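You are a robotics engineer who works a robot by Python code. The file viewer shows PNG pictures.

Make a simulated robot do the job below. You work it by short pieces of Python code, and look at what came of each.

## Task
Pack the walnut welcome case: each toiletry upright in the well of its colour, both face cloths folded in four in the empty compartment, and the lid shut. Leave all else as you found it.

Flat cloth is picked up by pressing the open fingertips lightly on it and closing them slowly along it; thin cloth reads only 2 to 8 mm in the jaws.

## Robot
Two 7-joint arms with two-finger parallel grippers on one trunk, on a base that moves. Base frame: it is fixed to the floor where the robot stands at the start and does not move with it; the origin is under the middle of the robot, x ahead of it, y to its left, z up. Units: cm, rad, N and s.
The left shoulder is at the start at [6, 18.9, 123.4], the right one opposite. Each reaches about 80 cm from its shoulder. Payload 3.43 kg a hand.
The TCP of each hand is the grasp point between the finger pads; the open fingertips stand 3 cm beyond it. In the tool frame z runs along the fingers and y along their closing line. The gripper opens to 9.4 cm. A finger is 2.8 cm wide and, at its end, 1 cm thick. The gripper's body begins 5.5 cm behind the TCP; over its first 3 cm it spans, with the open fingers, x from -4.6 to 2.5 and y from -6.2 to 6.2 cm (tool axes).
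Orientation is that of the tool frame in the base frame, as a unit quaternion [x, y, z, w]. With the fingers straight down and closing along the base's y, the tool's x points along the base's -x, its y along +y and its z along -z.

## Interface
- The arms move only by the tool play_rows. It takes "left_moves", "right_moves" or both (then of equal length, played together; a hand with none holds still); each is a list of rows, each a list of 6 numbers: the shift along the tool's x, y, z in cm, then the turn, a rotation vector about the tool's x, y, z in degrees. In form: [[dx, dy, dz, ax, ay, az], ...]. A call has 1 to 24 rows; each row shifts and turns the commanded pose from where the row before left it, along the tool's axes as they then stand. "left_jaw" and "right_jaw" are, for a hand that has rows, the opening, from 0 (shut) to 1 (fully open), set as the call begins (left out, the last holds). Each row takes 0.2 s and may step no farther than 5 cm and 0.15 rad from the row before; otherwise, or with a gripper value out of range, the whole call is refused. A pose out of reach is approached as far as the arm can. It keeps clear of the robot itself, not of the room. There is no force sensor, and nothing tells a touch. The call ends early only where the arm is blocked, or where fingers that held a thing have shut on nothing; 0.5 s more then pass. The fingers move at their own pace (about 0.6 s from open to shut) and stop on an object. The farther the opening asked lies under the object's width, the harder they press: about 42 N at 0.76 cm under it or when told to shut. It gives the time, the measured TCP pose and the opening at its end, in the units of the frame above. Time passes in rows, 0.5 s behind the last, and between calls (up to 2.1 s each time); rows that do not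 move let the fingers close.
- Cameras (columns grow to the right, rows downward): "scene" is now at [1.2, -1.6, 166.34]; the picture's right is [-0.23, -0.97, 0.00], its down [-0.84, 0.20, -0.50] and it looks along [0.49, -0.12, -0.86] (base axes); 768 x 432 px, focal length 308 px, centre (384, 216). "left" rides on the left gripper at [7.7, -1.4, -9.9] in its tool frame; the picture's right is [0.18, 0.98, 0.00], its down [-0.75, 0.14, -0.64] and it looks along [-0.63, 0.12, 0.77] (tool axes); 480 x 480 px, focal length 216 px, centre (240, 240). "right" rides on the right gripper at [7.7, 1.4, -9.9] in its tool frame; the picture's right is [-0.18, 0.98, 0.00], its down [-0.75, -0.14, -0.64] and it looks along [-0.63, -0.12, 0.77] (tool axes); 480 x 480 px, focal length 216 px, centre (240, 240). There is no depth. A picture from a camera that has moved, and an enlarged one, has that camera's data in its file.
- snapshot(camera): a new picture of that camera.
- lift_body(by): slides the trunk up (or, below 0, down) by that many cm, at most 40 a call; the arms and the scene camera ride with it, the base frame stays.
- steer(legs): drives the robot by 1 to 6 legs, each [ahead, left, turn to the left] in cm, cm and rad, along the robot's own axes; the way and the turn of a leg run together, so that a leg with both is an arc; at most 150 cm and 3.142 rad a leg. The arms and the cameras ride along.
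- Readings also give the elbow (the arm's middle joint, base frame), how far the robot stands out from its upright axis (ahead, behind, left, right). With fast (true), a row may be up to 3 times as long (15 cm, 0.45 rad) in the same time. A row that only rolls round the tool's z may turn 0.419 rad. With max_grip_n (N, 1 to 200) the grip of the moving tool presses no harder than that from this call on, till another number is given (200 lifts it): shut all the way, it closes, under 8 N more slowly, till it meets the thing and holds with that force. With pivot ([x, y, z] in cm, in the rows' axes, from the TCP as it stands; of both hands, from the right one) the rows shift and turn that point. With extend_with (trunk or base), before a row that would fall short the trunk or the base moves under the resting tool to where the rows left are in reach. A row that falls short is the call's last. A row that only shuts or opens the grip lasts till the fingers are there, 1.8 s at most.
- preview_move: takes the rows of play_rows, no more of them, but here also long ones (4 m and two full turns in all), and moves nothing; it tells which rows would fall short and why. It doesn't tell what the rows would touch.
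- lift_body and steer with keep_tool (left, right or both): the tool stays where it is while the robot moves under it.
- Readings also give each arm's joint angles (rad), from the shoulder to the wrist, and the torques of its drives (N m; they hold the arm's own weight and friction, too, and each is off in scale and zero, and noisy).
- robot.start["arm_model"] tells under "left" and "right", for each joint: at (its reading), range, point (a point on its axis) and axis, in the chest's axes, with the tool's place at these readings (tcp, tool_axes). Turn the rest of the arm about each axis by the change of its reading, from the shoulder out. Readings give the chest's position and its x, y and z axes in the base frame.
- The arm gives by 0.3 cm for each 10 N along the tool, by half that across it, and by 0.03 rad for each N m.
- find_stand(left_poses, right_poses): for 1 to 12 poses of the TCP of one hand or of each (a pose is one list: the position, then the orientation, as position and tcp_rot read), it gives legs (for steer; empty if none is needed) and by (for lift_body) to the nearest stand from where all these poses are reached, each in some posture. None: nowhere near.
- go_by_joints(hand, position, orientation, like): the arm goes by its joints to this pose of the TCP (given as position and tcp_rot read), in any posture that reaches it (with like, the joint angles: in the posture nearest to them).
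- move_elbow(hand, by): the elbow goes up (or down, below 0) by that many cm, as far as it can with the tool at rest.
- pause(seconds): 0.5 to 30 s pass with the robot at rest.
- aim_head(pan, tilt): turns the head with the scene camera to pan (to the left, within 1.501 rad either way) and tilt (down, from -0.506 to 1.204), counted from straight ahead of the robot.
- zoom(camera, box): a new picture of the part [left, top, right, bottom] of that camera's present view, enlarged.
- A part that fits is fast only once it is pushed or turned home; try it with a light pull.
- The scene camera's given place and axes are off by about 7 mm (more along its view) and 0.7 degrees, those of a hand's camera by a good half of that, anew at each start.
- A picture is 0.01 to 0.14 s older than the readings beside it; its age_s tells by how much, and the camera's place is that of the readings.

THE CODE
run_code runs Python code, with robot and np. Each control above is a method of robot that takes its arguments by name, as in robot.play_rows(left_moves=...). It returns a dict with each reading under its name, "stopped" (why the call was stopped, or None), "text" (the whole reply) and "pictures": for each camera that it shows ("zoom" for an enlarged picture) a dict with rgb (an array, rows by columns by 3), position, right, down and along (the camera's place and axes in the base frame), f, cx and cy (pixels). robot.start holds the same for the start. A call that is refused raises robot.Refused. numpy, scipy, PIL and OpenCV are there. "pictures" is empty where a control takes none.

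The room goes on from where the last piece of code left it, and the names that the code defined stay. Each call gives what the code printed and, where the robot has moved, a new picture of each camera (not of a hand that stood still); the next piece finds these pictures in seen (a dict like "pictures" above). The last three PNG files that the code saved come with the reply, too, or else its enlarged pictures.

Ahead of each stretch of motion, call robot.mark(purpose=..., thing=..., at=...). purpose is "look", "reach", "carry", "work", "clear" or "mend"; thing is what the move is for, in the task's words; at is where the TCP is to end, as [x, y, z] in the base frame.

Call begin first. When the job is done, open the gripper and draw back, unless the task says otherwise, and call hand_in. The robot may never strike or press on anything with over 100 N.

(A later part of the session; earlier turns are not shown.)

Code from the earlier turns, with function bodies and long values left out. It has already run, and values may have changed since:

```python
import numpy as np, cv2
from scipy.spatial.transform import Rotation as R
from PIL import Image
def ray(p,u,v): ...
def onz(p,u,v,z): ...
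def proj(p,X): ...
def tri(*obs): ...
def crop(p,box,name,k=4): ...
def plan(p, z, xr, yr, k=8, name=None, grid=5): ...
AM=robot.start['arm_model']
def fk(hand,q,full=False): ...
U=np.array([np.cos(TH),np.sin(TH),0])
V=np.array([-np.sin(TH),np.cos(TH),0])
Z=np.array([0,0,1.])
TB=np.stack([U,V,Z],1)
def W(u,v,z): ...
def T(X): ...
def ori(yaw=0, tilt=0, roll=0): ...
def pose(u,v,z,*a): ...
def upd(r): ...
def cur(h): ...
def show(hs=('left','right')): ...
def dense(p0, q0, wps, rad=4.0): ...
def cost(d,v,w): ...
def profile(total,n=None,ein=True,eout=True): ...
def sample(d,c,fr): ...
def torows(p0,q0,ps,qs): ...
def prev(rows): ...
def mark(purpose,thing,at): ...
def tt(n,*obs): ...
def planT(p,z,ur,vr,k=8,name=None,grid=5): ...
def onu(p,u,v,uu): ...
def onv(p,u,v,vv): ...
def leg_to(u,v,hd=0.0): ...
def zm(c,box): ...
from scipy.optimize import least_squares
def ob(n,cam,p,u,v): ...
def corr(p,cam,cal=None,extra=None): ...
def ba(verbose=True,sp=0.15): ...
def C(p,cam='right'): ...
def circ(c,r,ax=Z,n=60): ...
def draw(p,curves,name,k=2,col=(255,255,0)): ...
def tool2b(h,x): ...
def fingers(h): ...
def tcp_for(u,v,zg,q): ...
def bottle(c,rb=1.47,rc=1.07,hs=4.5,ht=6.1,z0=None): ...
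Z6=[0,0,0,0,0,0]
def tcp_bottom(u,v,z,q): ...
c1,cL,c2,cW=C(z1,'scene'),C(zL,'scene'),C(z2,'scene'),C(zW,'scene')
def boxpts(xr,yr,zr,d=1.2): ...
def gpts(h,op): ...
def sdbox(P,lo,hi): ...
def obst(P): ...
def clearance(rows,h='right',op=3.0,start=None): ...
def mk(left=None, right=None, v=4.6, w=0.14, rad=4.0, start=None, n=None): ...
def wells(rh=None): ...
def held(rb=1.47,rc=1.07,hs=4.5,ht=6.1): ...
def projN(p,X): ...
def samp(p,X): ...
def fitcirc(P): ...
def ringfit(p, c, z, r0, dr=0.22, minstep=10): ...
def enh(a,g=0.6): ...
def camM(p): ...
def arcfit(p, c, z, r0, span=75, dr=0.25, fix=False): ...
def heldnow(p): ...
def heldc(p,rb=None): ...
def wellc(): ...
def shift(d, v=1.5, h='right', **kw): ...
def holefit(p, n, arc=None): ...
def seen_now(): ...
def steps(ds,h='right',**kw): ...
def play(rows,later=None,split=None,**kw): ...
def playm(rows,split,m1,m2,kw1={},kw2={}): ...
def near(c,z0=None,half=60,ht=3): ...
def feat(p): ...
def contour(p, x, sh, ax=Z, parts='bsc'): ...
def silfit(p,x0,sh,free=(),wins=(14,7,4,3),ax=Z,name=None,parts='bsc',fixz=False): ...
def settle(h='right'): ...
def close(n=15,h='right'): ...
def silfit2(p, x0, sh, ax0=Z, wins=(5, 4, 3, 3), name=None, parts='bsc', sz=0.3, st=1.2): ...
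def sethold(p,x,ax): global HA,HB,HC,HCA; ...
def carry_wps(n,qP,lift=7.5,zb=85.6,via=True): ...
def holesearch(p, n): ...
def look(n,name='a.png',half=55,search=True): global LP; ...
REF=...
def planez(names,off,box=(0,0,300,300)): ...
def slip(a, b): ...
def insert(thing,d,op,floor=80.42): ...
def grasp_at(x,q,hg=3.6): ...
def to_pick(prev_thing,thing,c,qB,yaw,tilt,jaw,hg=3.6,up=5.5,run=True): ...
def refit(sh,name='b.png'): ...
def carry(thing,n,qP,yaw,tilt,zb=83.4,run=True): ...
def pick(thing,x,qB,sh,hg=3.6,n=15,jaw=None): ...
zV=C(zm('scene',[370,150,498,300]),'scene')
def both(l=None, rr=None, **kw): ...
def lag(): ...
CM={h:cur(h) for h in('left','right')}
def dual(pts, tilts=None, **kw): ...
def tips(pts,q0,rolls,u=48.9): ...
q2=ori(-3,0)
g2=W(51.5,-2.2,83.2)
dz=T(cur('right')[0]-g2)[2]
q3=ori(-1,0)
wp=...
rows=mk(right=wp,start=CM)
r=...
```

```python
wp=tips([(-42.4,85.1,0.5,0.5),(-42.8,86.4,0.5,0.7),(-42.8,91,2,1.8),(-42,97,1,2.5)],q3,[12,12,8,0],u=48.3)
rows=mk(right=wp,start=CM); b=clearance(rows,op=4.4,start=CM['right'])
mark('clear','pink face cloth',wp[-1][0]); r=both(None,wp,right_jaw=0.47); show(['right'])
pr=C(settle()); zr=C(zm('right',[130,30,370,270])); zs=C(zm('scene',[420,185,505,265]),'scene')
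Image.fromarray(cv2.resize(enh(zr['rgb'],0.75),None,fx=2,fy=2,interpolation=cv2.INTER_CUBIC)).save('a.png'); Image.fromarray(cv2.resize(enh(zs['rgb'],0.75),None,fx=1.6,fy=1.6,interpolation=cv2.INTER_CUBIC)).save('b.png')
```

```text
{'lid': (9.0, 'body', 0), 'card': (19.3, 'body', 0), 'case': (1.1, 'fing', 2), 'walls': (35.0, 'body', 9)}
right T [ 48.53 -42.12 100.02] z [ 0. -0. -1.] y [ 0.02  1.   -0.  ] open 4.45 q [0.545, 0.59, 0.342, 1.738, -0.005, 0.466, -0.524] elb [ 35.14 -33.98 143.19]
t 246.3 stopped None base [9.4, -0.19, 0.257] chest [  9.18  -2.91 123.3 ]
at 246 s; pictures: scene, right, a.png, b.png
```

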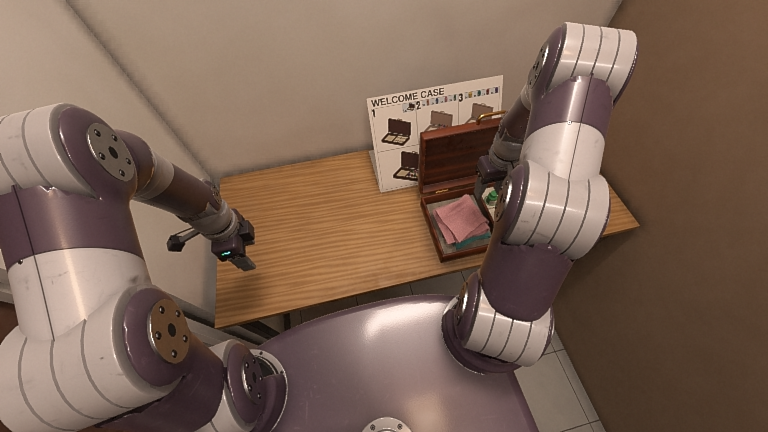

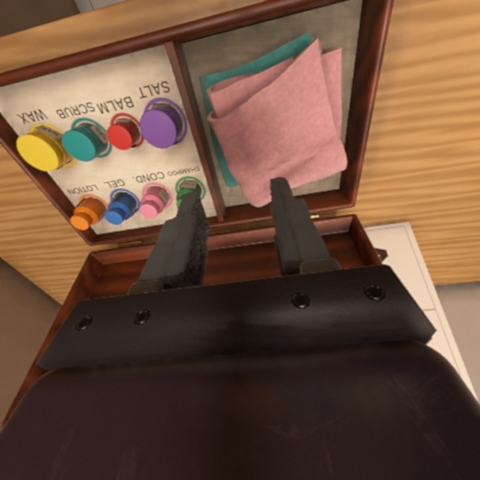

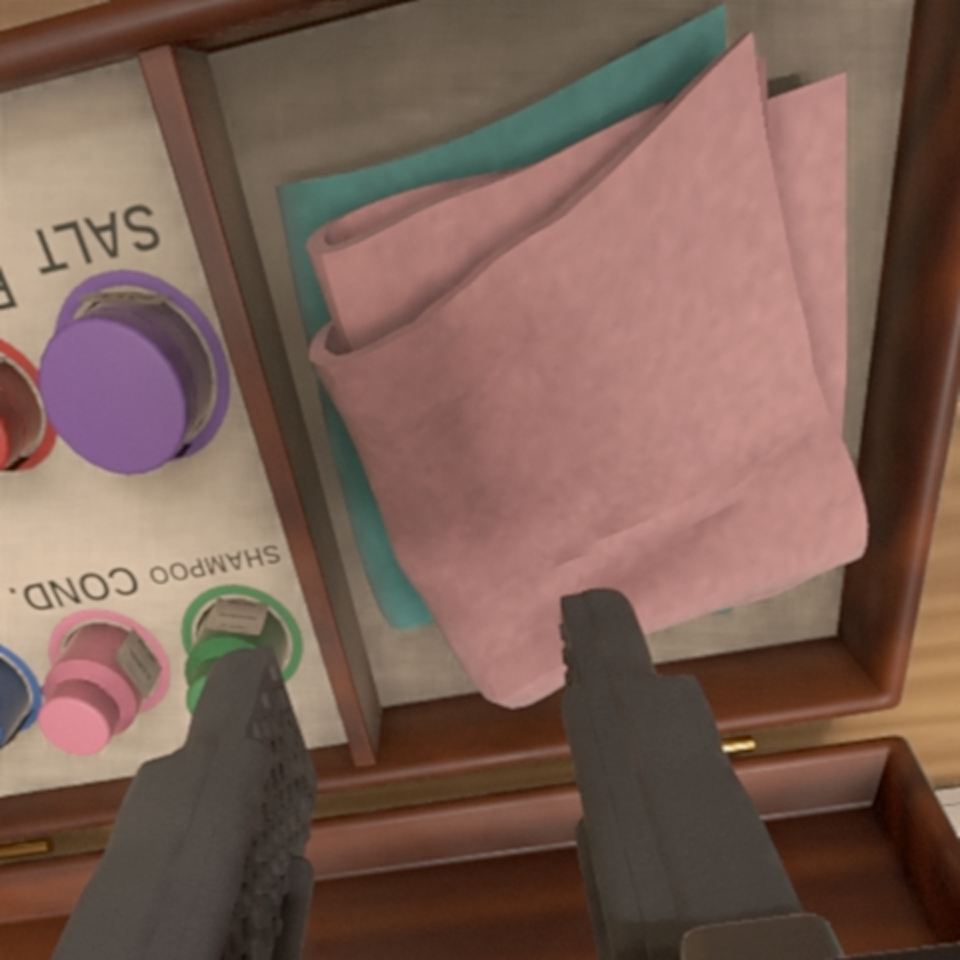

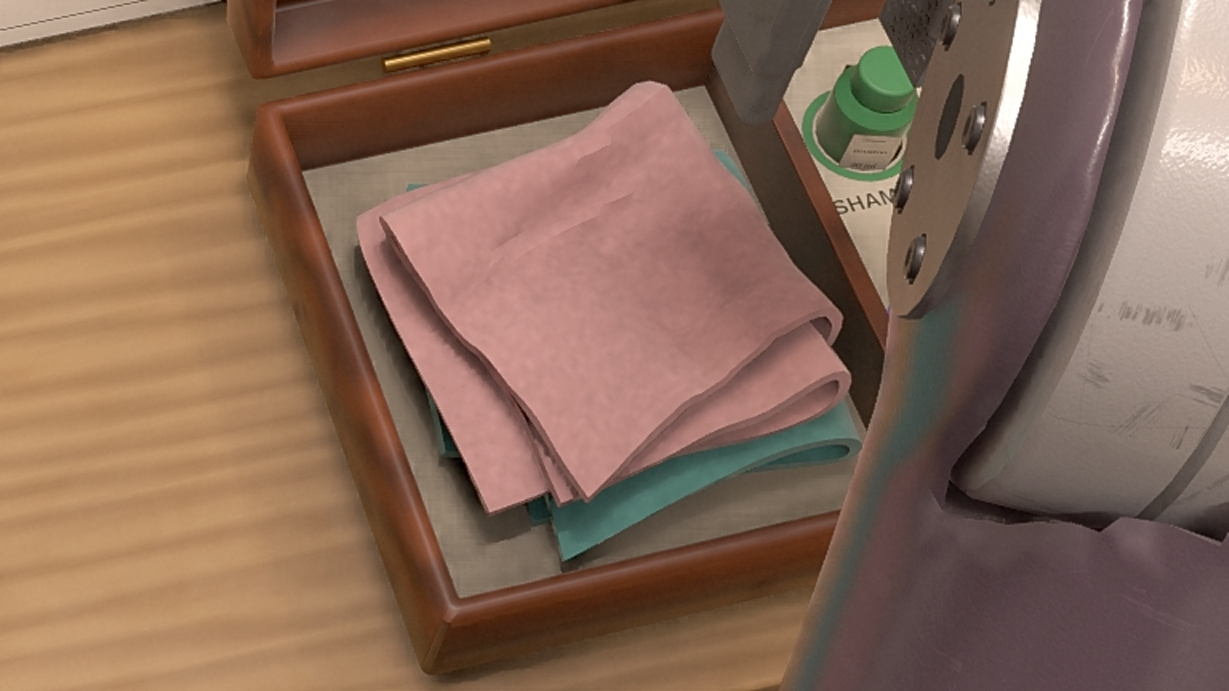

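```python
tt('pink far right top',(zs,652/1.6,84/1.6),(zr,512/2,706/2))
tt('pink far left top',(zs,381/1.6,216/1.6),(zr,864/2,550/2))
tt('pink near left top',(zs,587/1.6,498/1.6),(zr,751/2,33/2))
tt('pink near left low',(zs,488/1.6,512/1.6),(zr,846/2,73/2))
tt('pink near right',(zs,832/1.6,312/1.6),(zr,318/2,358/2))
tt('teal near left',(zs,563/1.6,560/1.6),(zr,724/2,5/2))
tt('divider top far',(zs,778/1.6,118/1.6),(zr,366/2,765/2))
cV=zV
tt('handle foot L',(c1,418,187),(cL,256,155),(cV,339/2,179/2))
tt('handle foot R',(c1,501,154),(cL,377,129),(cV,523/2,143/2))
tt('handle bar mid',(c1,460,141),(cL,324,112),(cV,430/2,113/2))
tt('lid rim TR',(c1,668,106),(cL,621,99),(cV,890/2,99/2))
tt('hinge R',(c1,587,341),(cL,405,333),(cV,718/2,438/2))
tt('hinge L',(c2,157,138),(cV,220/2,549/2),(zs,438/1.6,55/1.6))
hd=C(zm('scene',[455,90,535,150]),'scene')
```

```text
pink far right top [ 54.9  -41.21  88.06] [0.02, 0.02]
pink far left top [ 53.26 -30.94  85.96] [0.06, 0.06]
pink near left top [ 41.73 -34.17  85.08] [0.08, 0.08]
pink near left low [ 42.87 -31.48  83.08] [0.06, 0.06]
pink near right [ 45.58 -44.39  86.27] [0.02, 0.02]
teal near left [ 41.15 -33.83  81.46] [0.07, 0.07]
divider top far [ 52.41 -44.36  91.  ] [1.52, 1.52]
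handle foot L [ 65.42 -44.53 105.67] [0.06, 0.06, 0.03]
handle foot R [ 65.14 -52.46 105.93] [0.03, 0.06, 0.05]
handle bar mid [ 66.14 -48.73 107.8 ] [0.12, 0.12, 0.04]
lid rim TR [ 63.31 -68.34 105.9 ] [0.03, 0.05, 0.02]
hinge R [ 59.5  -61.62  85.05] [0.12, 0.12, 0.07]
hinge L [ 59.79 -35.5   85.19] [0.02, 0.07, 0.05]
at 246 s; pictures: 417_zoom.png
```

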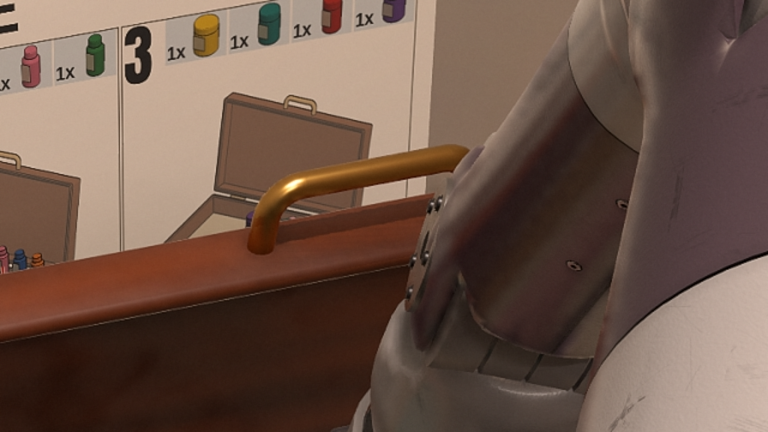

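```python
CM['right']=cur('right')
wp=[(W(52.6,-37.6,93),q3,2,2.5),(W(53.2,-37.6,89.5),q3,1,1.2),(W(54.0,-37.6,86.9),q3,1,0.7)]
rows=mk(right=wp,start=CM); r=prev(rows); b=clearance(rows,op=5.8,start=CM['right'])
mark('work','pink face cloth',wp[-1][0]); r=both(None,wp,right_jaw=0.62); show(['right']); lag()
zs=C(zm('scene',[420,185,505,265]),'scene'); Image.fromarray(cv2.resize(enh(zs['rgb'],0.75),None,fx=1.4,fy=1.4,interpolation=cv2.INTER_CUBIC)).save('b.png')
```

```text
rows 12
every row is in reach
{'lid': (2.8, 'body', 11), 'card': (13.9, 'fing', 11), 'case': (3.0, 'fing', 11), 'walls': (29.3, 'body', 11)}
right T [ 53.91 -37.54  87.02] z [-0.  0. -1.] y [0.02 1.   0.  ] open 5.85 q [0.386, 0.991, 0.374, 1.429, 0.007, 0.349, -0.377] elb [ 42.27 -32.87 131.89]
t 249.0 stopped None base [9.4, -0.19, 0.257] chest [  9.15  -2.88 123.3 ]
left measured - commanded [ 0.11 -0.09  0.09] open 5.46 tq [-0.21, -9.8, -7.43, -4.62, 0.02, -0.07, 0.06]
right measured - commanded [-0.13  0.08  0.12] open 5.85 tq [-1.6, -20.17, -10.77, -1.81, 0.08, -0.18, 0.15]
at 249 s; pictures: scene, right, b.png
```

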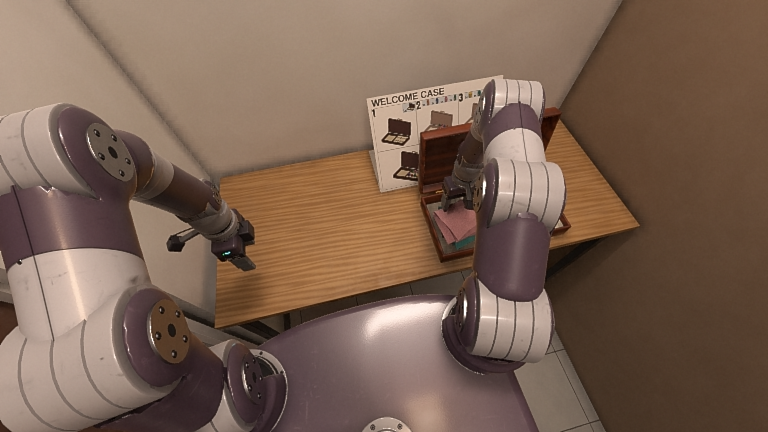

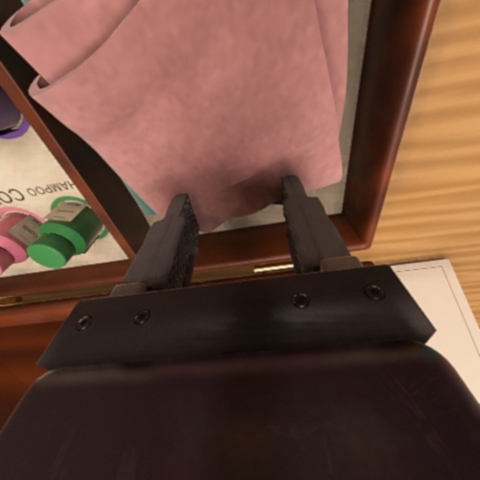

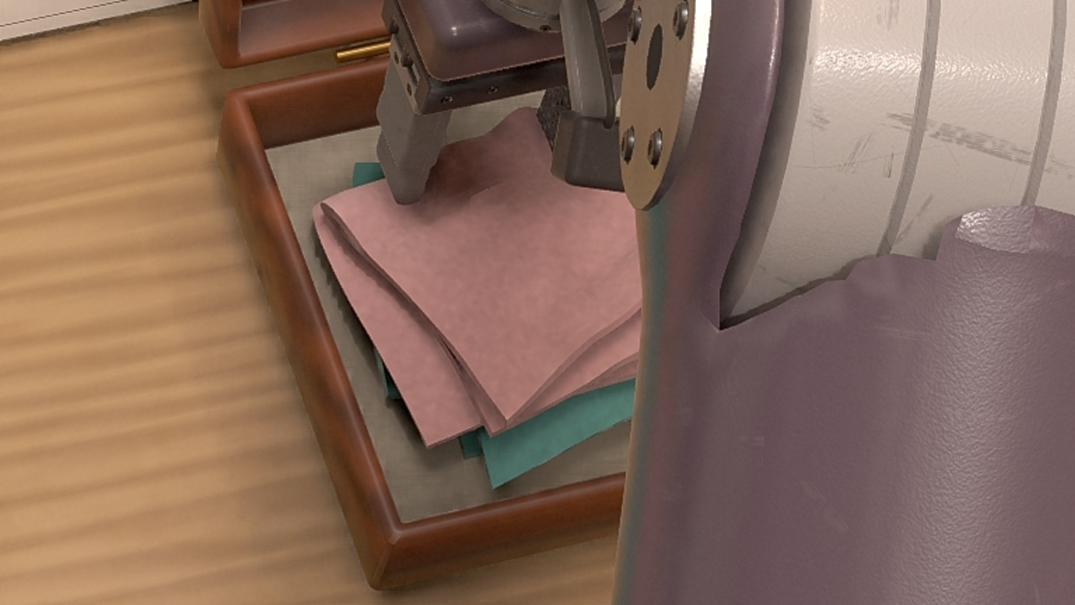

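```python
wp=[(W(53.8,-37.6,92),q3,2,1.5),(W(49,-42,101),ori(-15,0),1,3)]
mark('clear','pink face cloth',wp[-1][0]); r=both(None,wp,right_jaw=0.6); show(['right'])
pr=C(settle()); zr=C(zm('right',[130,30,370,270])); zs=C(zm('scene',[420,185,505,265]),'scene')
Image.fromarray(cv2.resize(enh(zr['rgb'],0.75),None,fx=2,fy=2,interpolation=cv2.INTER_CUBIC)).save('a.png'); Image.fromarray(cv2.resize(enh(zs['rgb'],0.75),None,fx=1.6,fy=1.6,interpolation=cv2.INTER_CUBIC)).save('b.png')
```

```text
right T [ 48.97 -42.09 100.97] z [-0.01  0.01 -1.  ] y [0.26 0.97 0.01] open 5.54 q [0.541, 0.574, 0.346, 1.71, 0.01, 0.517, -0.293] elb [ 34.98 -33.83 143.49]
t 251.3 stopped None base [9.4, -0.18, 0.257] chest [  9.19  -2.91 123.3 ]
at 251 s; pictures: scene, right, a.png, b.png
```

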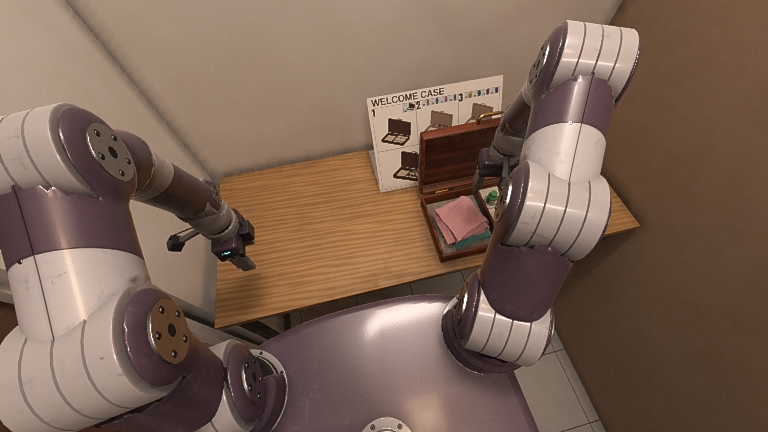

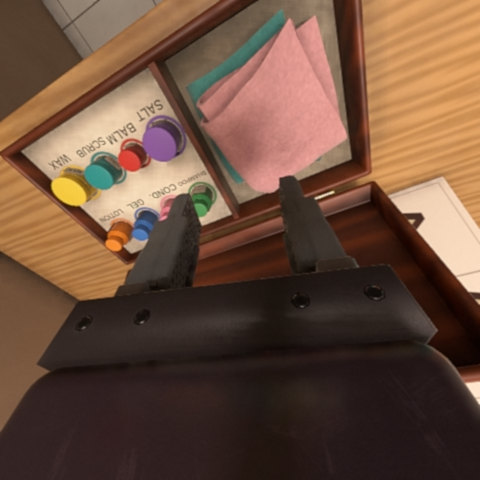

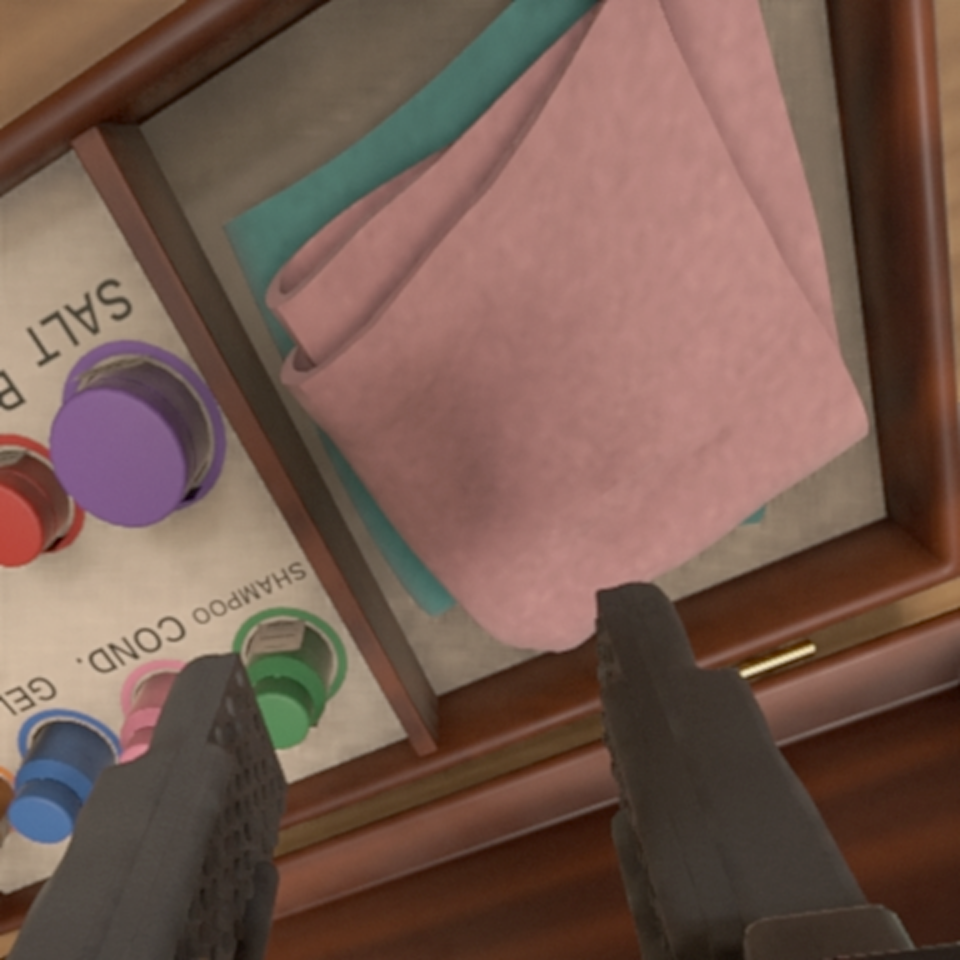

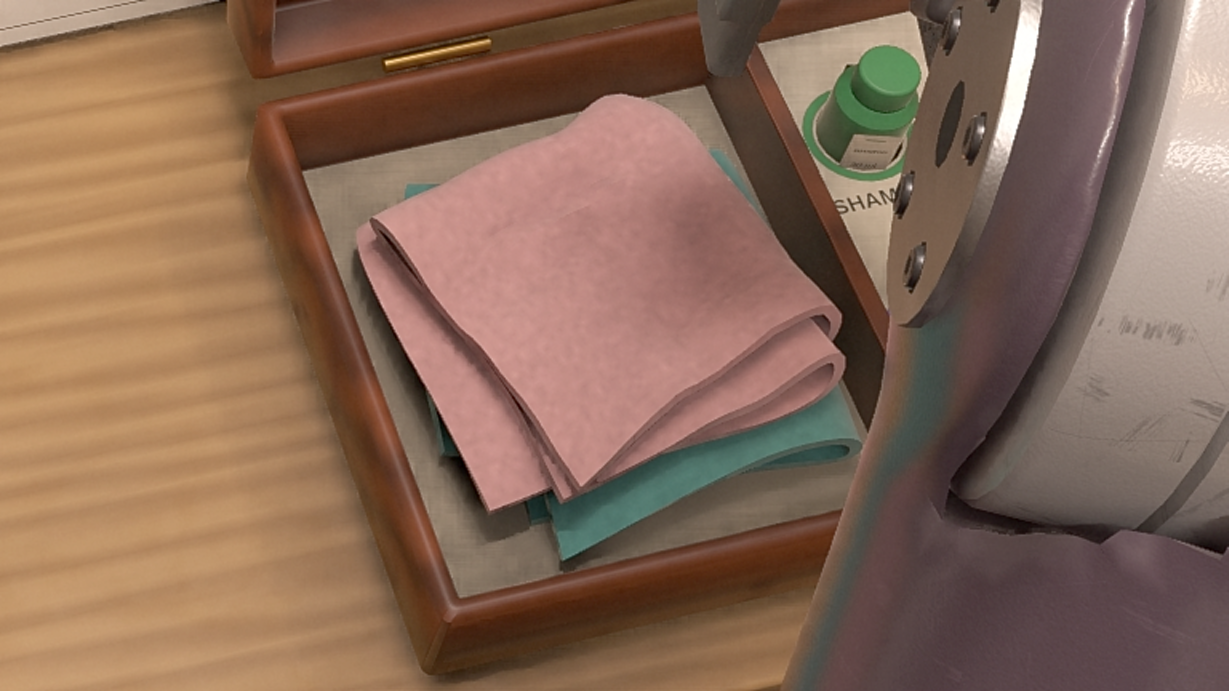

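```python
tt('pink far right top',(zs,615/1.6,97/1.6),(zr,560/2,650/2)); tt('far left',(zs,372/1.6,222/1.6),(zr,866/2,428/2)); tt('near right',(zs,830/1.6,310/1.6),(zr,287/2,378/2))
HU,HZ,HV,RB=59.65,85.1,-48.6,23.6
def lidpose(ang,tilt,depth=1.2,dr=0.0):
    # ang: bar's angle from upright toward +u (deg); tilt: fingers lean toward +u
    a=np.radians(ang); bar=W(HU+(RB+dr)*np.sin(a),HV,HZ+(RB+dr)*np.cos(a)); q=R.from_rotvec(-np.radians(tilt)*V)*ori(-90.5,0)
    return bar-q.apply([0,0,3-depth]),q
print(lidpose(0,30)[1].apply([0,0,1])@TB)
lo,hi=np.array(AM['right']['range']).T
def ik(p,q,chest,q0):
    pc=TB.T@(p-W(*chest)); Rc=TB.T@q.as_matrix()
    def res(x):
        t,ax=fk('right',x); return np.r_[t-pc,20*R.from_matrix(ax@Rc.T).as_rotvec(),0.02*(x-q0)]
    s=least_squares(res,np.clip(q0,lo+0.02,hi-0.02),bounds=(lo+0.015,hi-0.015)); return s.x,np.linalg.norm(s.fun[:6])
angs=np.linspace(15.9,-84,7)
for chest,t0 in(((9.2,-2.9,138),10),((17,-3,133),0),((17,-8,133),0),((20,-6,130),0)):
    x=np.array([0.5,0.9,0.2,1.2,0,0.7,1.0]); print(chest)
    for a in angs:
        t=t0+(47-t0)*max(0,(-a+5)/89); x,e=ik(*lidpose(a,t),chest,x); print('  ',round(a),round(t),x,round(e,2))
```

```text
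pink far right top [ 56.36 -41.06  85.15] [0.01, 0.01]
far left [ 53.88 -30.99  84.65] [0.01, 0.01]
near right [ 45.75 -44.56  86.02] [0.1, 0.1]
[ 0.5   0.   -0.87]
(9.2, -2.9, 138)
   16 10 [0.52 1.21 0.12 0.92 0.13 0.74 0.98] 0.0
   -1 12 [0.6  0.91 0.31 1.27 0.26 0.48 0.76] 0.0
   -17 19 [0.73 0.55 0.86 1.24 0.76 0.32 0.15] 0.0
   -34 26 [ 0.89  0.27  1.46  0.96  1.17  0.38 -0.4 ] 0.0
   -51 33 [ 1.08  0.35  1.64  0.83  1.53  0.5  -0.95] 0.0
   -67 40 [ 1.26  0.68  1.64  0.62  1.63  0.66 -1.24] 0.0
   -84 47 [ 1.39  1.16  1.44  0.4   1.61  0.8  -1.36] 0.0
(17, -3, 133)
   16 0 [ 0.55  0.94  0.19  1.19 -0.    0.82  1.03] 0.0
   -1 3 [0.65 0.7  0.32 1.49 0.05 0.59 0.89] 0.0
   -17 12 [0.81 0.41 0.64 1.64 0.46 0.34 0.33] 0.0
   -34 21 [ 1.04  0.05  1.3   1.38  0.97  0.37 -0.36] 0.0
   -51 29 [ 1.29  0.02  1.64  1.15  1.26  0.52 -0.89] 0.0
   -67 38 [ 1.52  0.38  1.64  0.95  1.4   0.68 -1.29] 0.0
   -84 47 [ 1.68  0.88  1.5   0.67  1.37  0.83 -1.43] 0.0
(17, -8, 133)
   16 0 [ 0.46  0.85  0.24  1.31 -0.    0.74  1.12] 0.0
   -1 3 [0.55 0.61 0.37 1.61 0.05 0.51 0.98] 0.0
   -17 12 [0.71 0.25 0.82 1.67 0.51 0.28 0.39] 0.0
   -34 21 [ 0.94 -0.23  1.56  1.39  0.98  0.35 -0.28] 0.0
   -51 29 [ 1.23 -0.08  1.64  1.39  1.58  0.48 -1.19] 0.0
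   -67 38 [ 1.51  0.32  1.64  1.18  1.63  0.67 -1.57] 0.0
   -84 47 [ 1.71  0.84  1.52  0.87  1.51  0.81 -1.67] 0.0
(20, -6, 130)
   16 0 [ 0.53  0.74  0.25  1.41 -0.    0.75  1.05] 0.0
   -1 3 [0.63 0.51 0.36 1.68 0.06 0.55 0.9 ] 0.0
   -17 12 [0.82 0.21 0.7  1.8  0.48 0.33 0.31] 0.0
   -34 21 [ 1.08 -0.19  1.34  1.58  0.95  0.39 -0.38] 0.0
   -51 29 [ 1.38 -0.21  1.64  1.41  1.24  0.53 -0.96] 0.0
   -67 38 [ 1.65  0.19  1.64  1.21  1.36  0.68 -1.39] 0.0
   -84 47 [ 1.82  0.69  1.55  0.88  1.3   0.82 -1.53] 0.0
at 251 s; pictures: none, as the robot has not moved
```

```python
g,qH=lidpose(15.9,-2,depth=1.25)
mark('reach','lid',g)
r=upd(robot.lift_body(by=8)); show(['right'])
r=upd(robot.steer(legs=[leg_to(17.2,-3)])); settle(); settle('left'); show()
CM={h:cur(h) for h in('left','right')}
pre=g+Z*3.6
wp=[(W(60.5,-46,114.5),ori(-60,0),3),(pre+Z*0.8,qH,1),(pre,qH,1,1.5)]
rows=mk(right=wp,start=CM); r=prev(rows); b=clearance(rows,op=5.5,start=CM['right'])
if 'every row' in r['text'] and b['lid'][0]>1.0:
    r=both(None,wp,right_jaw=0.32); show(['right']); pr=C(settle())
    zr=C(zm('right',[130,40,350,260]))
    barc=lambda a:[np.array([W(HU+RB*np.sin(np.radians(a)),v,HZ+RB*np.cos(np.radians(a))) for v in(-45,-52.3)])]
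    draw(zr,barc(15.9)+fingers('right'),'a.png')
```

```text
right T [ 49.02 -42.09 108.89] z [-0.01  0.01 -1.  ] y [0.26 0.97 0.01] open 5.54 q [0.541, 0.604, 0.276, 1.756, 0.01, 0.513, -0.293] elb [ 35.08 -33.87 151.49]
t 252.8 stopped None base [9.4, -0.19, 0.257] chest [  9.23  -2.91 130.95]
left T [ 54.46  19.6  109.07] z [-0.01  0.   -1.  ] y [ 1.    0.   -0.01] open 5.46 q [0.126, 0.22, 0.684, 1.862, -0.005, 0.379, -1.689] elb [ 41.19  17.91 153.59]
right T [ 57.45 -42.38 108.93] z [-0.    0.01 -1.  ] y [0.25 0.97 0.01] open 5.54 q [0.543, 0.6, 0.276, 1.758, 0.01, 0.513, -0.293] elb [ 43.35 -34.22 151.58]
t 254.5 stopped None base [17.29, 1.62, 0.263] chest [ 17.62  -3.33 130.94]
rows 12
every row is in reach
{'lid': (2.5, 'fing', 5), 'card': (11.1, 'fing', 11), 'case': (21.9, 'fing', 0), 'walls': (15.2, 'body', 11)}
right T [ 66.18 -48.57 113.2 ] z [-0.04 -0.   -1.  ] y [ 1.   -0.01 -0.04] open 3.16 q [0.546, 0.876, 0.079, 1.265, -0.024, 0.951, 1.047] elb [ 46.56 -36.21 147.51]
t 258.0 stopped None base [17.26, 1.61, 0.263] chest [ 17.47  -3.37 130.94]
at 258 s; pictures: scene, right, left, a.png
```

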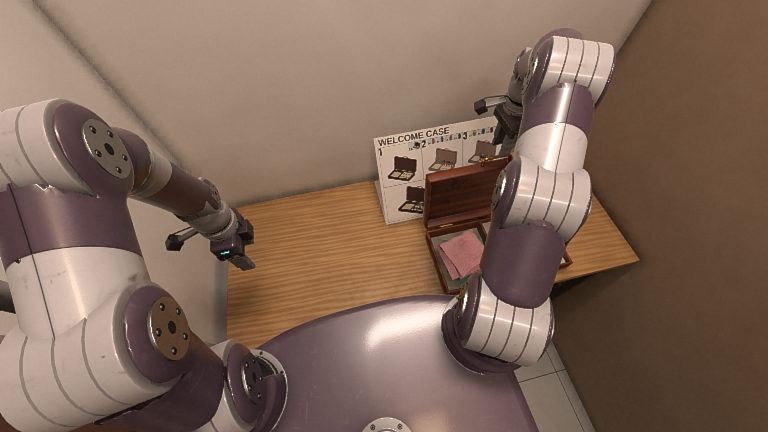

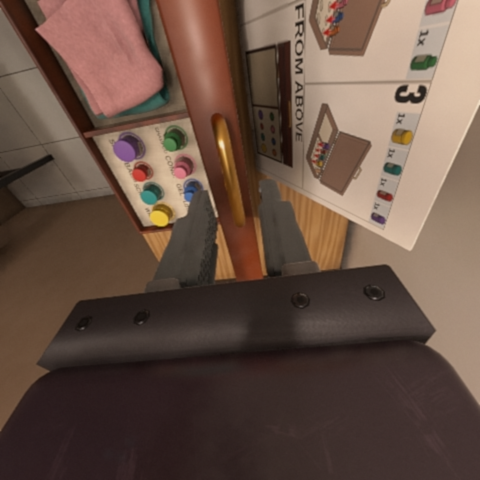

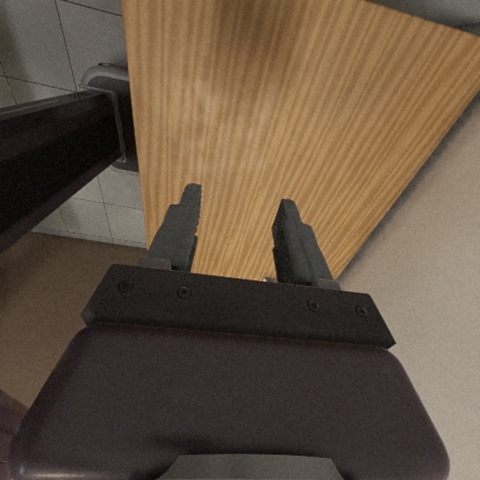

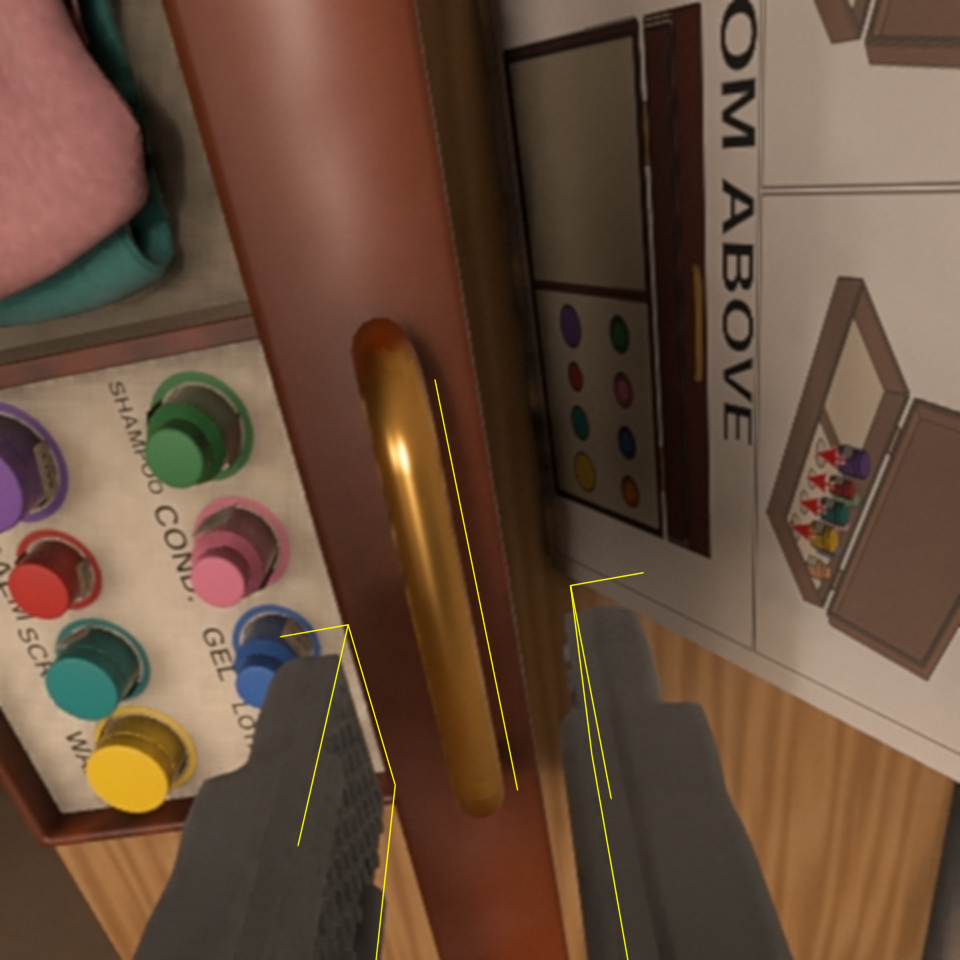

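```python
for z in(105.4,105.8,106.2):
    a,b=T(onz(zr,381/2,347/2,z)),T(onz(zr,480/2,792/2,z)); print(z,a,b,np.linalg.norm(a-b))
for z in(107.5,107.8,108.1):
    print('bar',z,T(onz(zr,412/2,500/2,z)),T(onz(zr,458/2,700/2,z)))
print('top face edges',T(onz(zr,257/2,320/2,106.0)),T(onz(zr,463/2,290/2,105.4)))
print('wells',T(onz(zr,100/2,667/2,82.5)),REF['teal'])
zc=zm('right',[235,0,480,255])
```

```text
105.4 [ 65.07 -44.89 105.4 ] [ 64.99 -53.91 105.4 ] 9.02315278897595
105.8 [ 65.13 -44.82 105.8 ] [ 65.06 -53.63 105.8 ] 8.812638797600156
106.2 [ 65.2  -44.75 106.2 ] [ 65.13 -53.35 106.2 ] 8.602124806224335
bar 107.5 [ 65.35 -46.69 107.5 ] [ 65.33 -50.34 107.5 ]
bar 107.8 [ 65.4  -46.59 107.8 ] [ 65.39 -50.17 107.8 ]
bar 108.1 [ 65.45 -46.49 108.1 ] [ 65.44 -50.   108.1 ]
top face edges [ 63.36 -44.07 106.  ] [ 66.54 -44.35 105.4 ]
wells [ 44.52 -59.84  82.5 ] (45.213, -59.525)
at 258 s; pictures: 438_zoom.png
```

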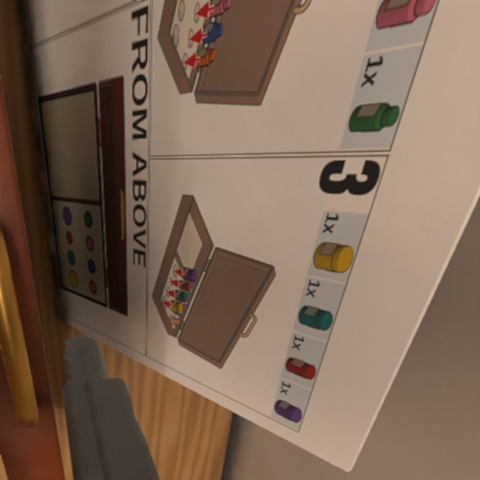

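```python
HU=59.2; HV=-48.9; settle(); CM['right']=cur('right')
g,qH=lidpose(15.85,-1,depth=1.25); print(T(g))
mark('reach','lid',g)
r=both(None,[(np.r_[g[:2],g[2]+2.2],qH,0.5,1.0),(g,qH,0.5,0.9)]); show(['right']); lag()
zr0=C(zm('right',[150,110,330,290]))
if not r['stopped'] and abs(T(cur('right')[0]-g)[2])<0.3:
    r=close(10); lag(); zr1=C(zm('right',[150,110,330,290]))
    Image.fromarray(np.hstack([enh(zr0['rgb'],0.8),enh(zr1['rgb'],0.8)])).save('a.png')
```

```text
[ 65.68 -48.9  109.55]
right T [ 65.65 -48.65 109.52] z [-0.02  0.   -1.  ] y [ 1.   -0.01 -0.02] open 3.16 q [0.56, 0.904, 0.124, 1.29, -0.007, 0.838, 1.028] elb [ 46.9 -36.9 146. ]
t 259.5 stopped None base [17.26, 1.61, 0.263] chest [ 17.47  -3.38 130.95]
left measured - commanded [-0.11 -0.03  0.02] open 5.46 tq [-0.25, -10.18, -7.57, -4.22, -0.01, -0.08, 0.07]
right measured - commanded [ 0.    0.06 -0.04] open 3.16 tq [-0.87, -23.11, -12.67, -3.22, 0.09, -0.07, 0.16]
right T [ 65.61 -48.64 109.56] z [-0.02  0.01 -1.  ] y [ 1.   -0.01 -0.02] open 0.97 q [0.562, 0.906, 0.124, 1.286, -0.003, 0.841, 1.028] elb [ 46.9 -36.9 146. ]
t 261.5 stopped None base [17.26, 1.61, 0.263] chest [ 17.44  -3.33 130.94]
left measured - commanded [-0.12  0.01  0.01] open 5.46 tq [-0.17, -10.21, -7.52, -4.43, 0.01, -0.04, 0.01]
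right measured - commanded [-0.05  0.08 -0.  ] open 0.97 tq [-1.26, -23.05, -13.61, -3.76, -0.01, -0.28, 0.0]
at 262 s; pictures: scene, right, a.png
```

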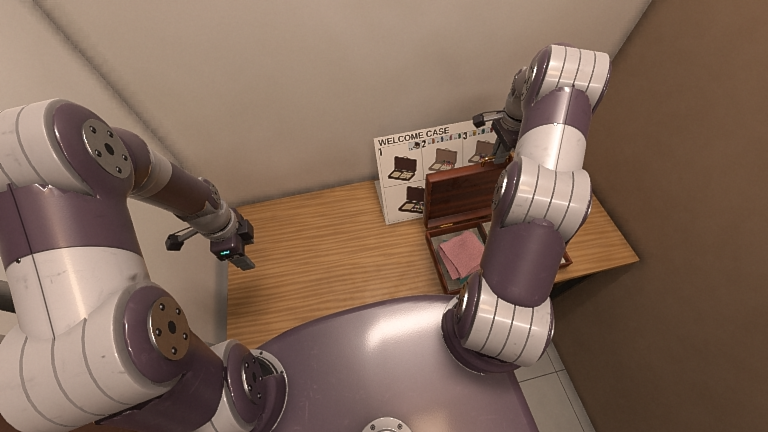

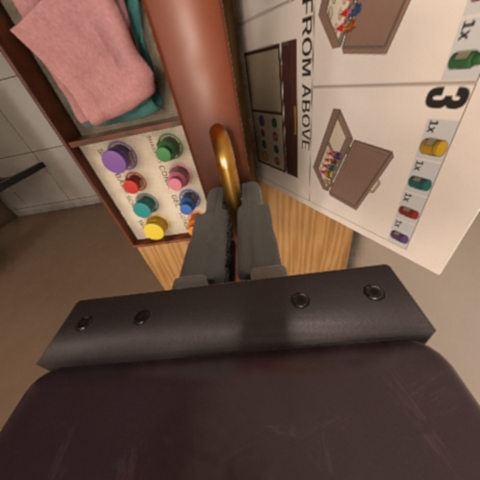

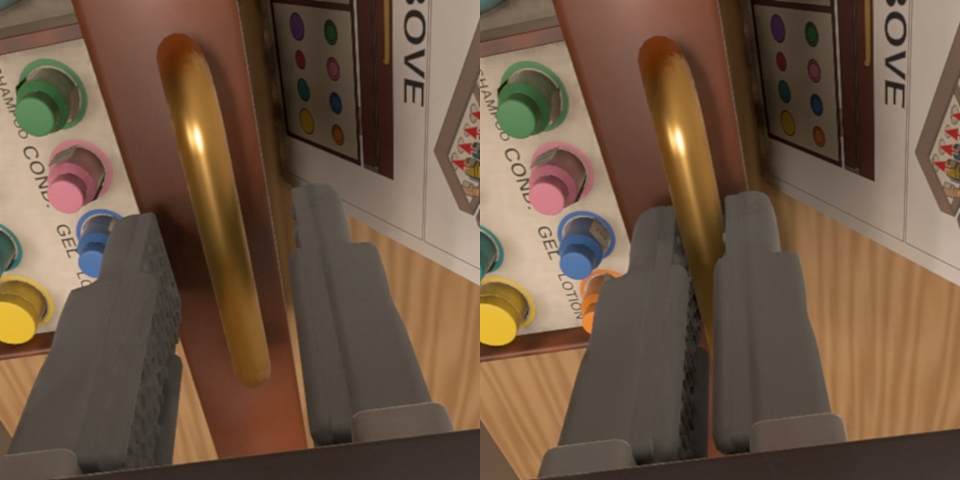

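```python
tt('near foot edge',(zr,381/2,320/2),(zr0,177,35)); tt('far bend',(zr,484/2,815/2),(zr0,257,386))
def tiltof(a): return float(np.interp(-a,[-15.85,5,34,84],[-1,4,20,47]))
def arcpose(a,dr=0.0,du=None):
    p,q=lidpose(a,tiltof(a),1.25,dr); return p+U*(np.interp(-a,[-15.85,84],[0,0.25]) if du is None else du),q
def arc(a0,a1,step=4.0,dr=(0,0),du=None):
    n=int(np.ceil(abs(a1-a0)/step/0.85)); fr=profile(1,n); ps,qs=zip(*[arcpose(a0+(a1-a0)*f,dr[0]+(dr[1]-dr[0])*f,du) for f in fr])
    return {'right_moves':torows(*CM['right'],np.array(ps),R.concatenate(qs))},(ps[-1],qs[-1])
rows,end=arc(15.85,-34,4.6); r=prev(rows); r2=prev(arc(15.85,-84,5.5)[0])
if 'every row' in r['text']:
    mark('work','lid',arcpose(-84)[0]); r=play(rows); CM['right']=end if not r['stopped'] else cur('right'); show(['right']); lag()
    zr2=C(zm('right',[150,110,330,290])); Image.fromarray(np.hstack([enh(zr1['rgb'],0.8),enh(zr2['rgb'],0.8)])).save('a.png')
```

```text
near foot edge [ 64.95 -44.74 104.  ] [0.01, 0.01]
far bend [ 65.31 -53.17 107.27] [0.03, 0.03]
rows 13
every row is in reach
rows 22
every row is in reach
right T [ 45.44 -48.35 106.16] z [ 0.34  0.01 -0.94] y [ 0.94 -0.01  0.34] open 0.97 q [1.058, 0.159, 0.991, 1.665, 1.114, 0.346, -0.539] elb [ 32.37 -38.21 150.  ]
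t 264.5 stopped None base [17.27, 1.61, 0.263] chest [ 17.42  -3.23 130.94]
left measured - commanded [-0.06  0.09 -0.  ] open 5.46 tq [-0.26, -10.8, -7.22, -4.08, 0.02, -0.06, 0.07]
right measured - commanded [-0.05  0.38 -0.09] open 0.97 tq [0.31, -15.83, -14.71, -3.53, 0.54, -0.84, 0.34]
at 265 s; pictures: scene, right, a.png
```

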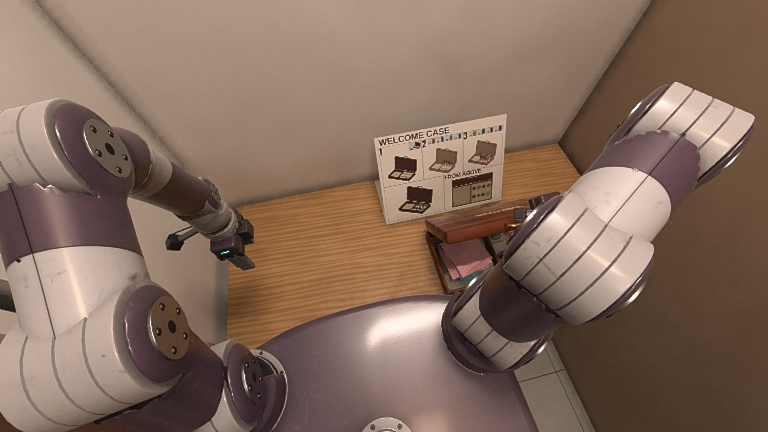

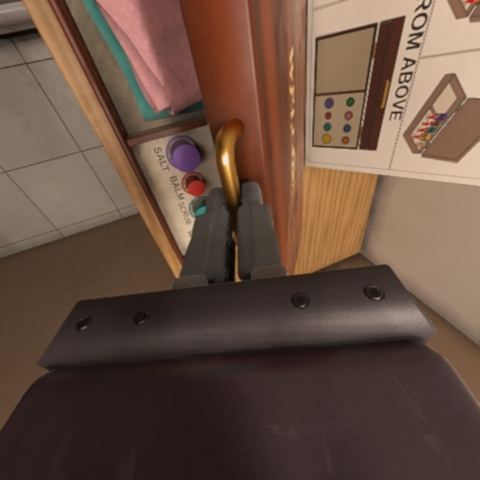

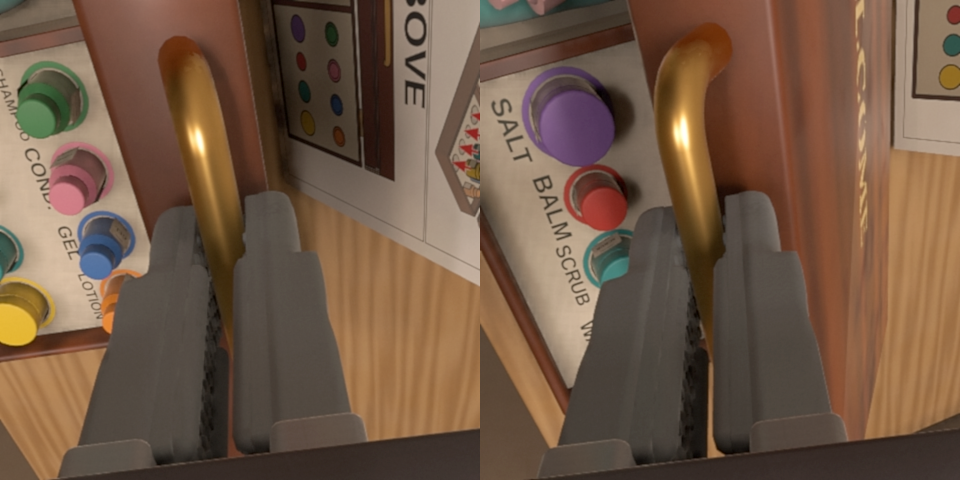

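```python
print(HU,HZ,HV,RB)
print(T(CM['right'][0]))
for a in (-34,-50,-65,-78,-84):
    print(a, T(arcpose(a)[0]), tiltof(a))
s=robot.snapshot(camera='scene'); r_=robot.snapshot(camera='right')
from PIL import Image
Image.fromarray(s['pictures']['scene']['rgb']).save('s.png')
Image.fromarray(r_['pictures']['right']['rgb']).save('r.png')
```

```text
59.2 85.1 -48.9 23.6
[ 45.53 -48.9  106.31]
-34 [ 45.53 -48.9  106.31] 20.0
-50 [ 40.45 -48.9  101.81] 28.64
-65 [ 36.97 -48.9   96.48] 36.74
-78 [ 35.14 -48.9   91.27] 43.760000000000005
-84 [ 34.7  -48.9   88.76] 47.0
at 265 s; pictures: s.png, r.png
```

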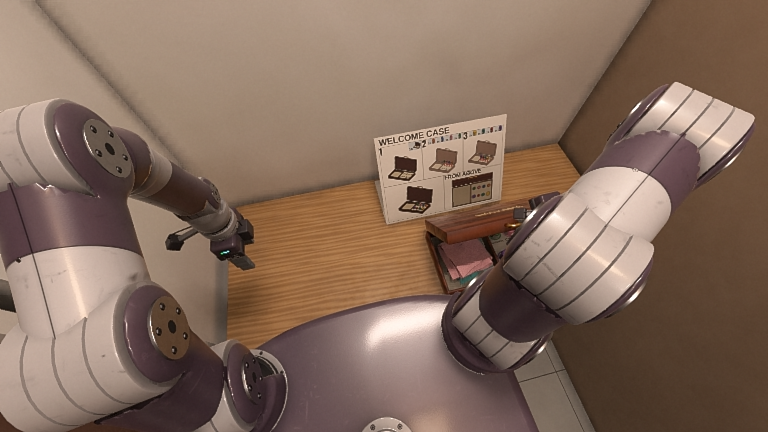

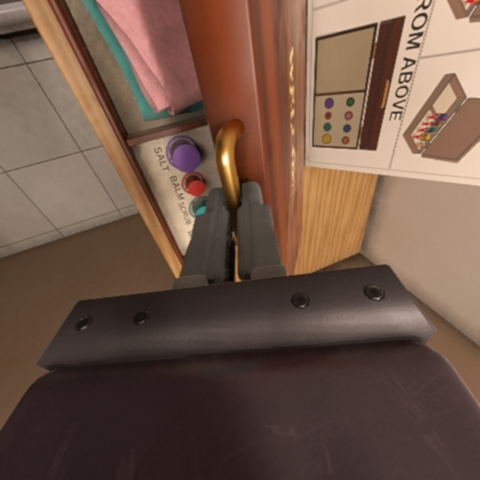

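```python
HV=-48.6
rows,end=arc(-34,-76,4)
print(len(rows['right_moves']), np.round(rows['right_moves'][:2],2))
mark('work','lid',arcpose(-84)[0])
r=play(rows); CM['right']=end if not r['stopped'] else cur('right')
show(['right']); lag()
```

```text
13 [[ 0.29 -0.81  0.21 -1.06  0.01 -0.  ]
 [-0.01 -1.46  0.43 -1.93  0.02  0.  ]]
right T [ 35.36 -48.16  91.92] z [ 0.68  0.   -0.73] y [ 0.73 -0.01  0.68] open 0.97 q [1.651, 0.597, 1.442, 1.063, 1.447, 0.759, -1.503] elb [ 21.6  -43.62 133.8 ]
t 267.4 stopped None base [17.27, 1.61, 0.263] chest [ 17.34  -3.34 130.86]
left measured - commanded [-0.15 -0.01  0.04] open 5.46 tq [-0.48, -10.52, -7.27, -4.28, -0.04, -0.07, 0.1]
right measured - commanded [ 0.08  0.25 -0.03] open 0.97 tq [-0.25, -17.12, -9.68, -1.86, 1.03, 0.36, 0.43]
at 267 s; pictures: scene, right
```

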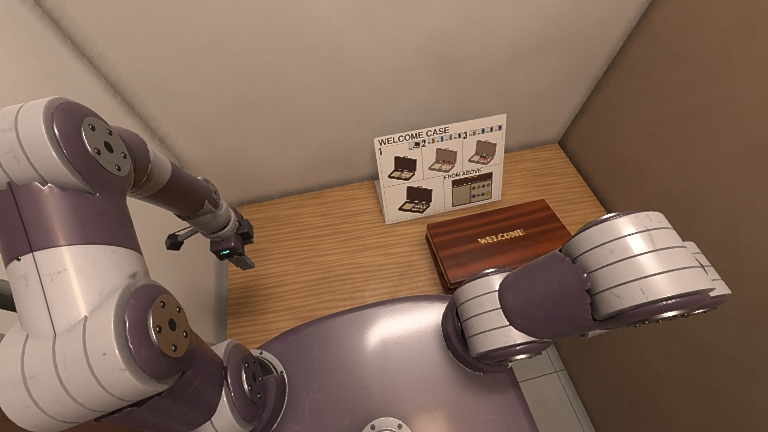

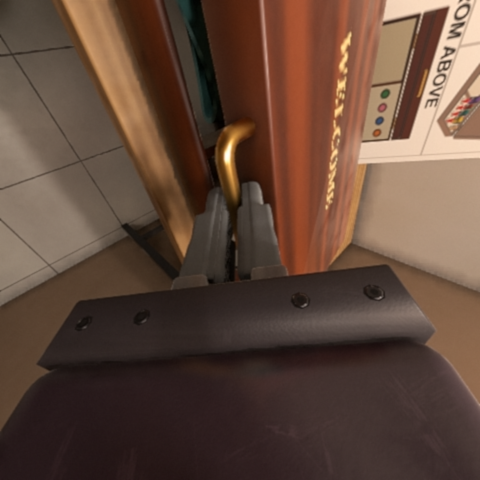

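```python
z=robot.zoom(camera='right',box=[100,0,340,240])
Image.fromarray(z['pictures']['zoom']['rgb']).save('z.png')
```

```text
at 267 s; pictures: z.png
```

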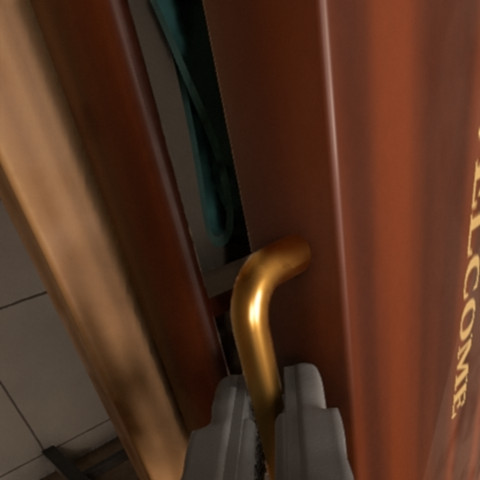

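```python
rows,end=arc(-76,-84,2)
r=play(rows); CM['right']=end if not r['stopped'] else cur('right')
show(['right']); lag()
z=robot.zoom(camera='right',box=[100,0,340,240])
Image.fromarray(z['pictures']['zoom']['rgb']).save('z.png')
```

```text
right T [ 34.74 -48.18  88.59] z [ 0.74  0.   -0.67] y [ 0.67 -0.01  0.74] open 0.97 q [1.714, 0.822, 1.389, 0.909, 1.405, 0.834, -1.531] elb [ 20.13 -44.15 129.48]
t 268.7 stopped None base [17.26, 1.61, 0.263] chest [ 17.3   -3.31 130.87]
left measured - commanded [-0.19  0.02  0.04] open 5.46 tq [-0.18, -10.37, -7.25, -4.24, 0.0, -0.11, 0.05]
right measured - commanded [ 0.11  0.26 -0.02] open 0.97 tq [-0.37, -18.2, -9.12, -1.98, 1.33, 0.49, 0.48]
at 269 s; pictures: scene, right, z.png
```

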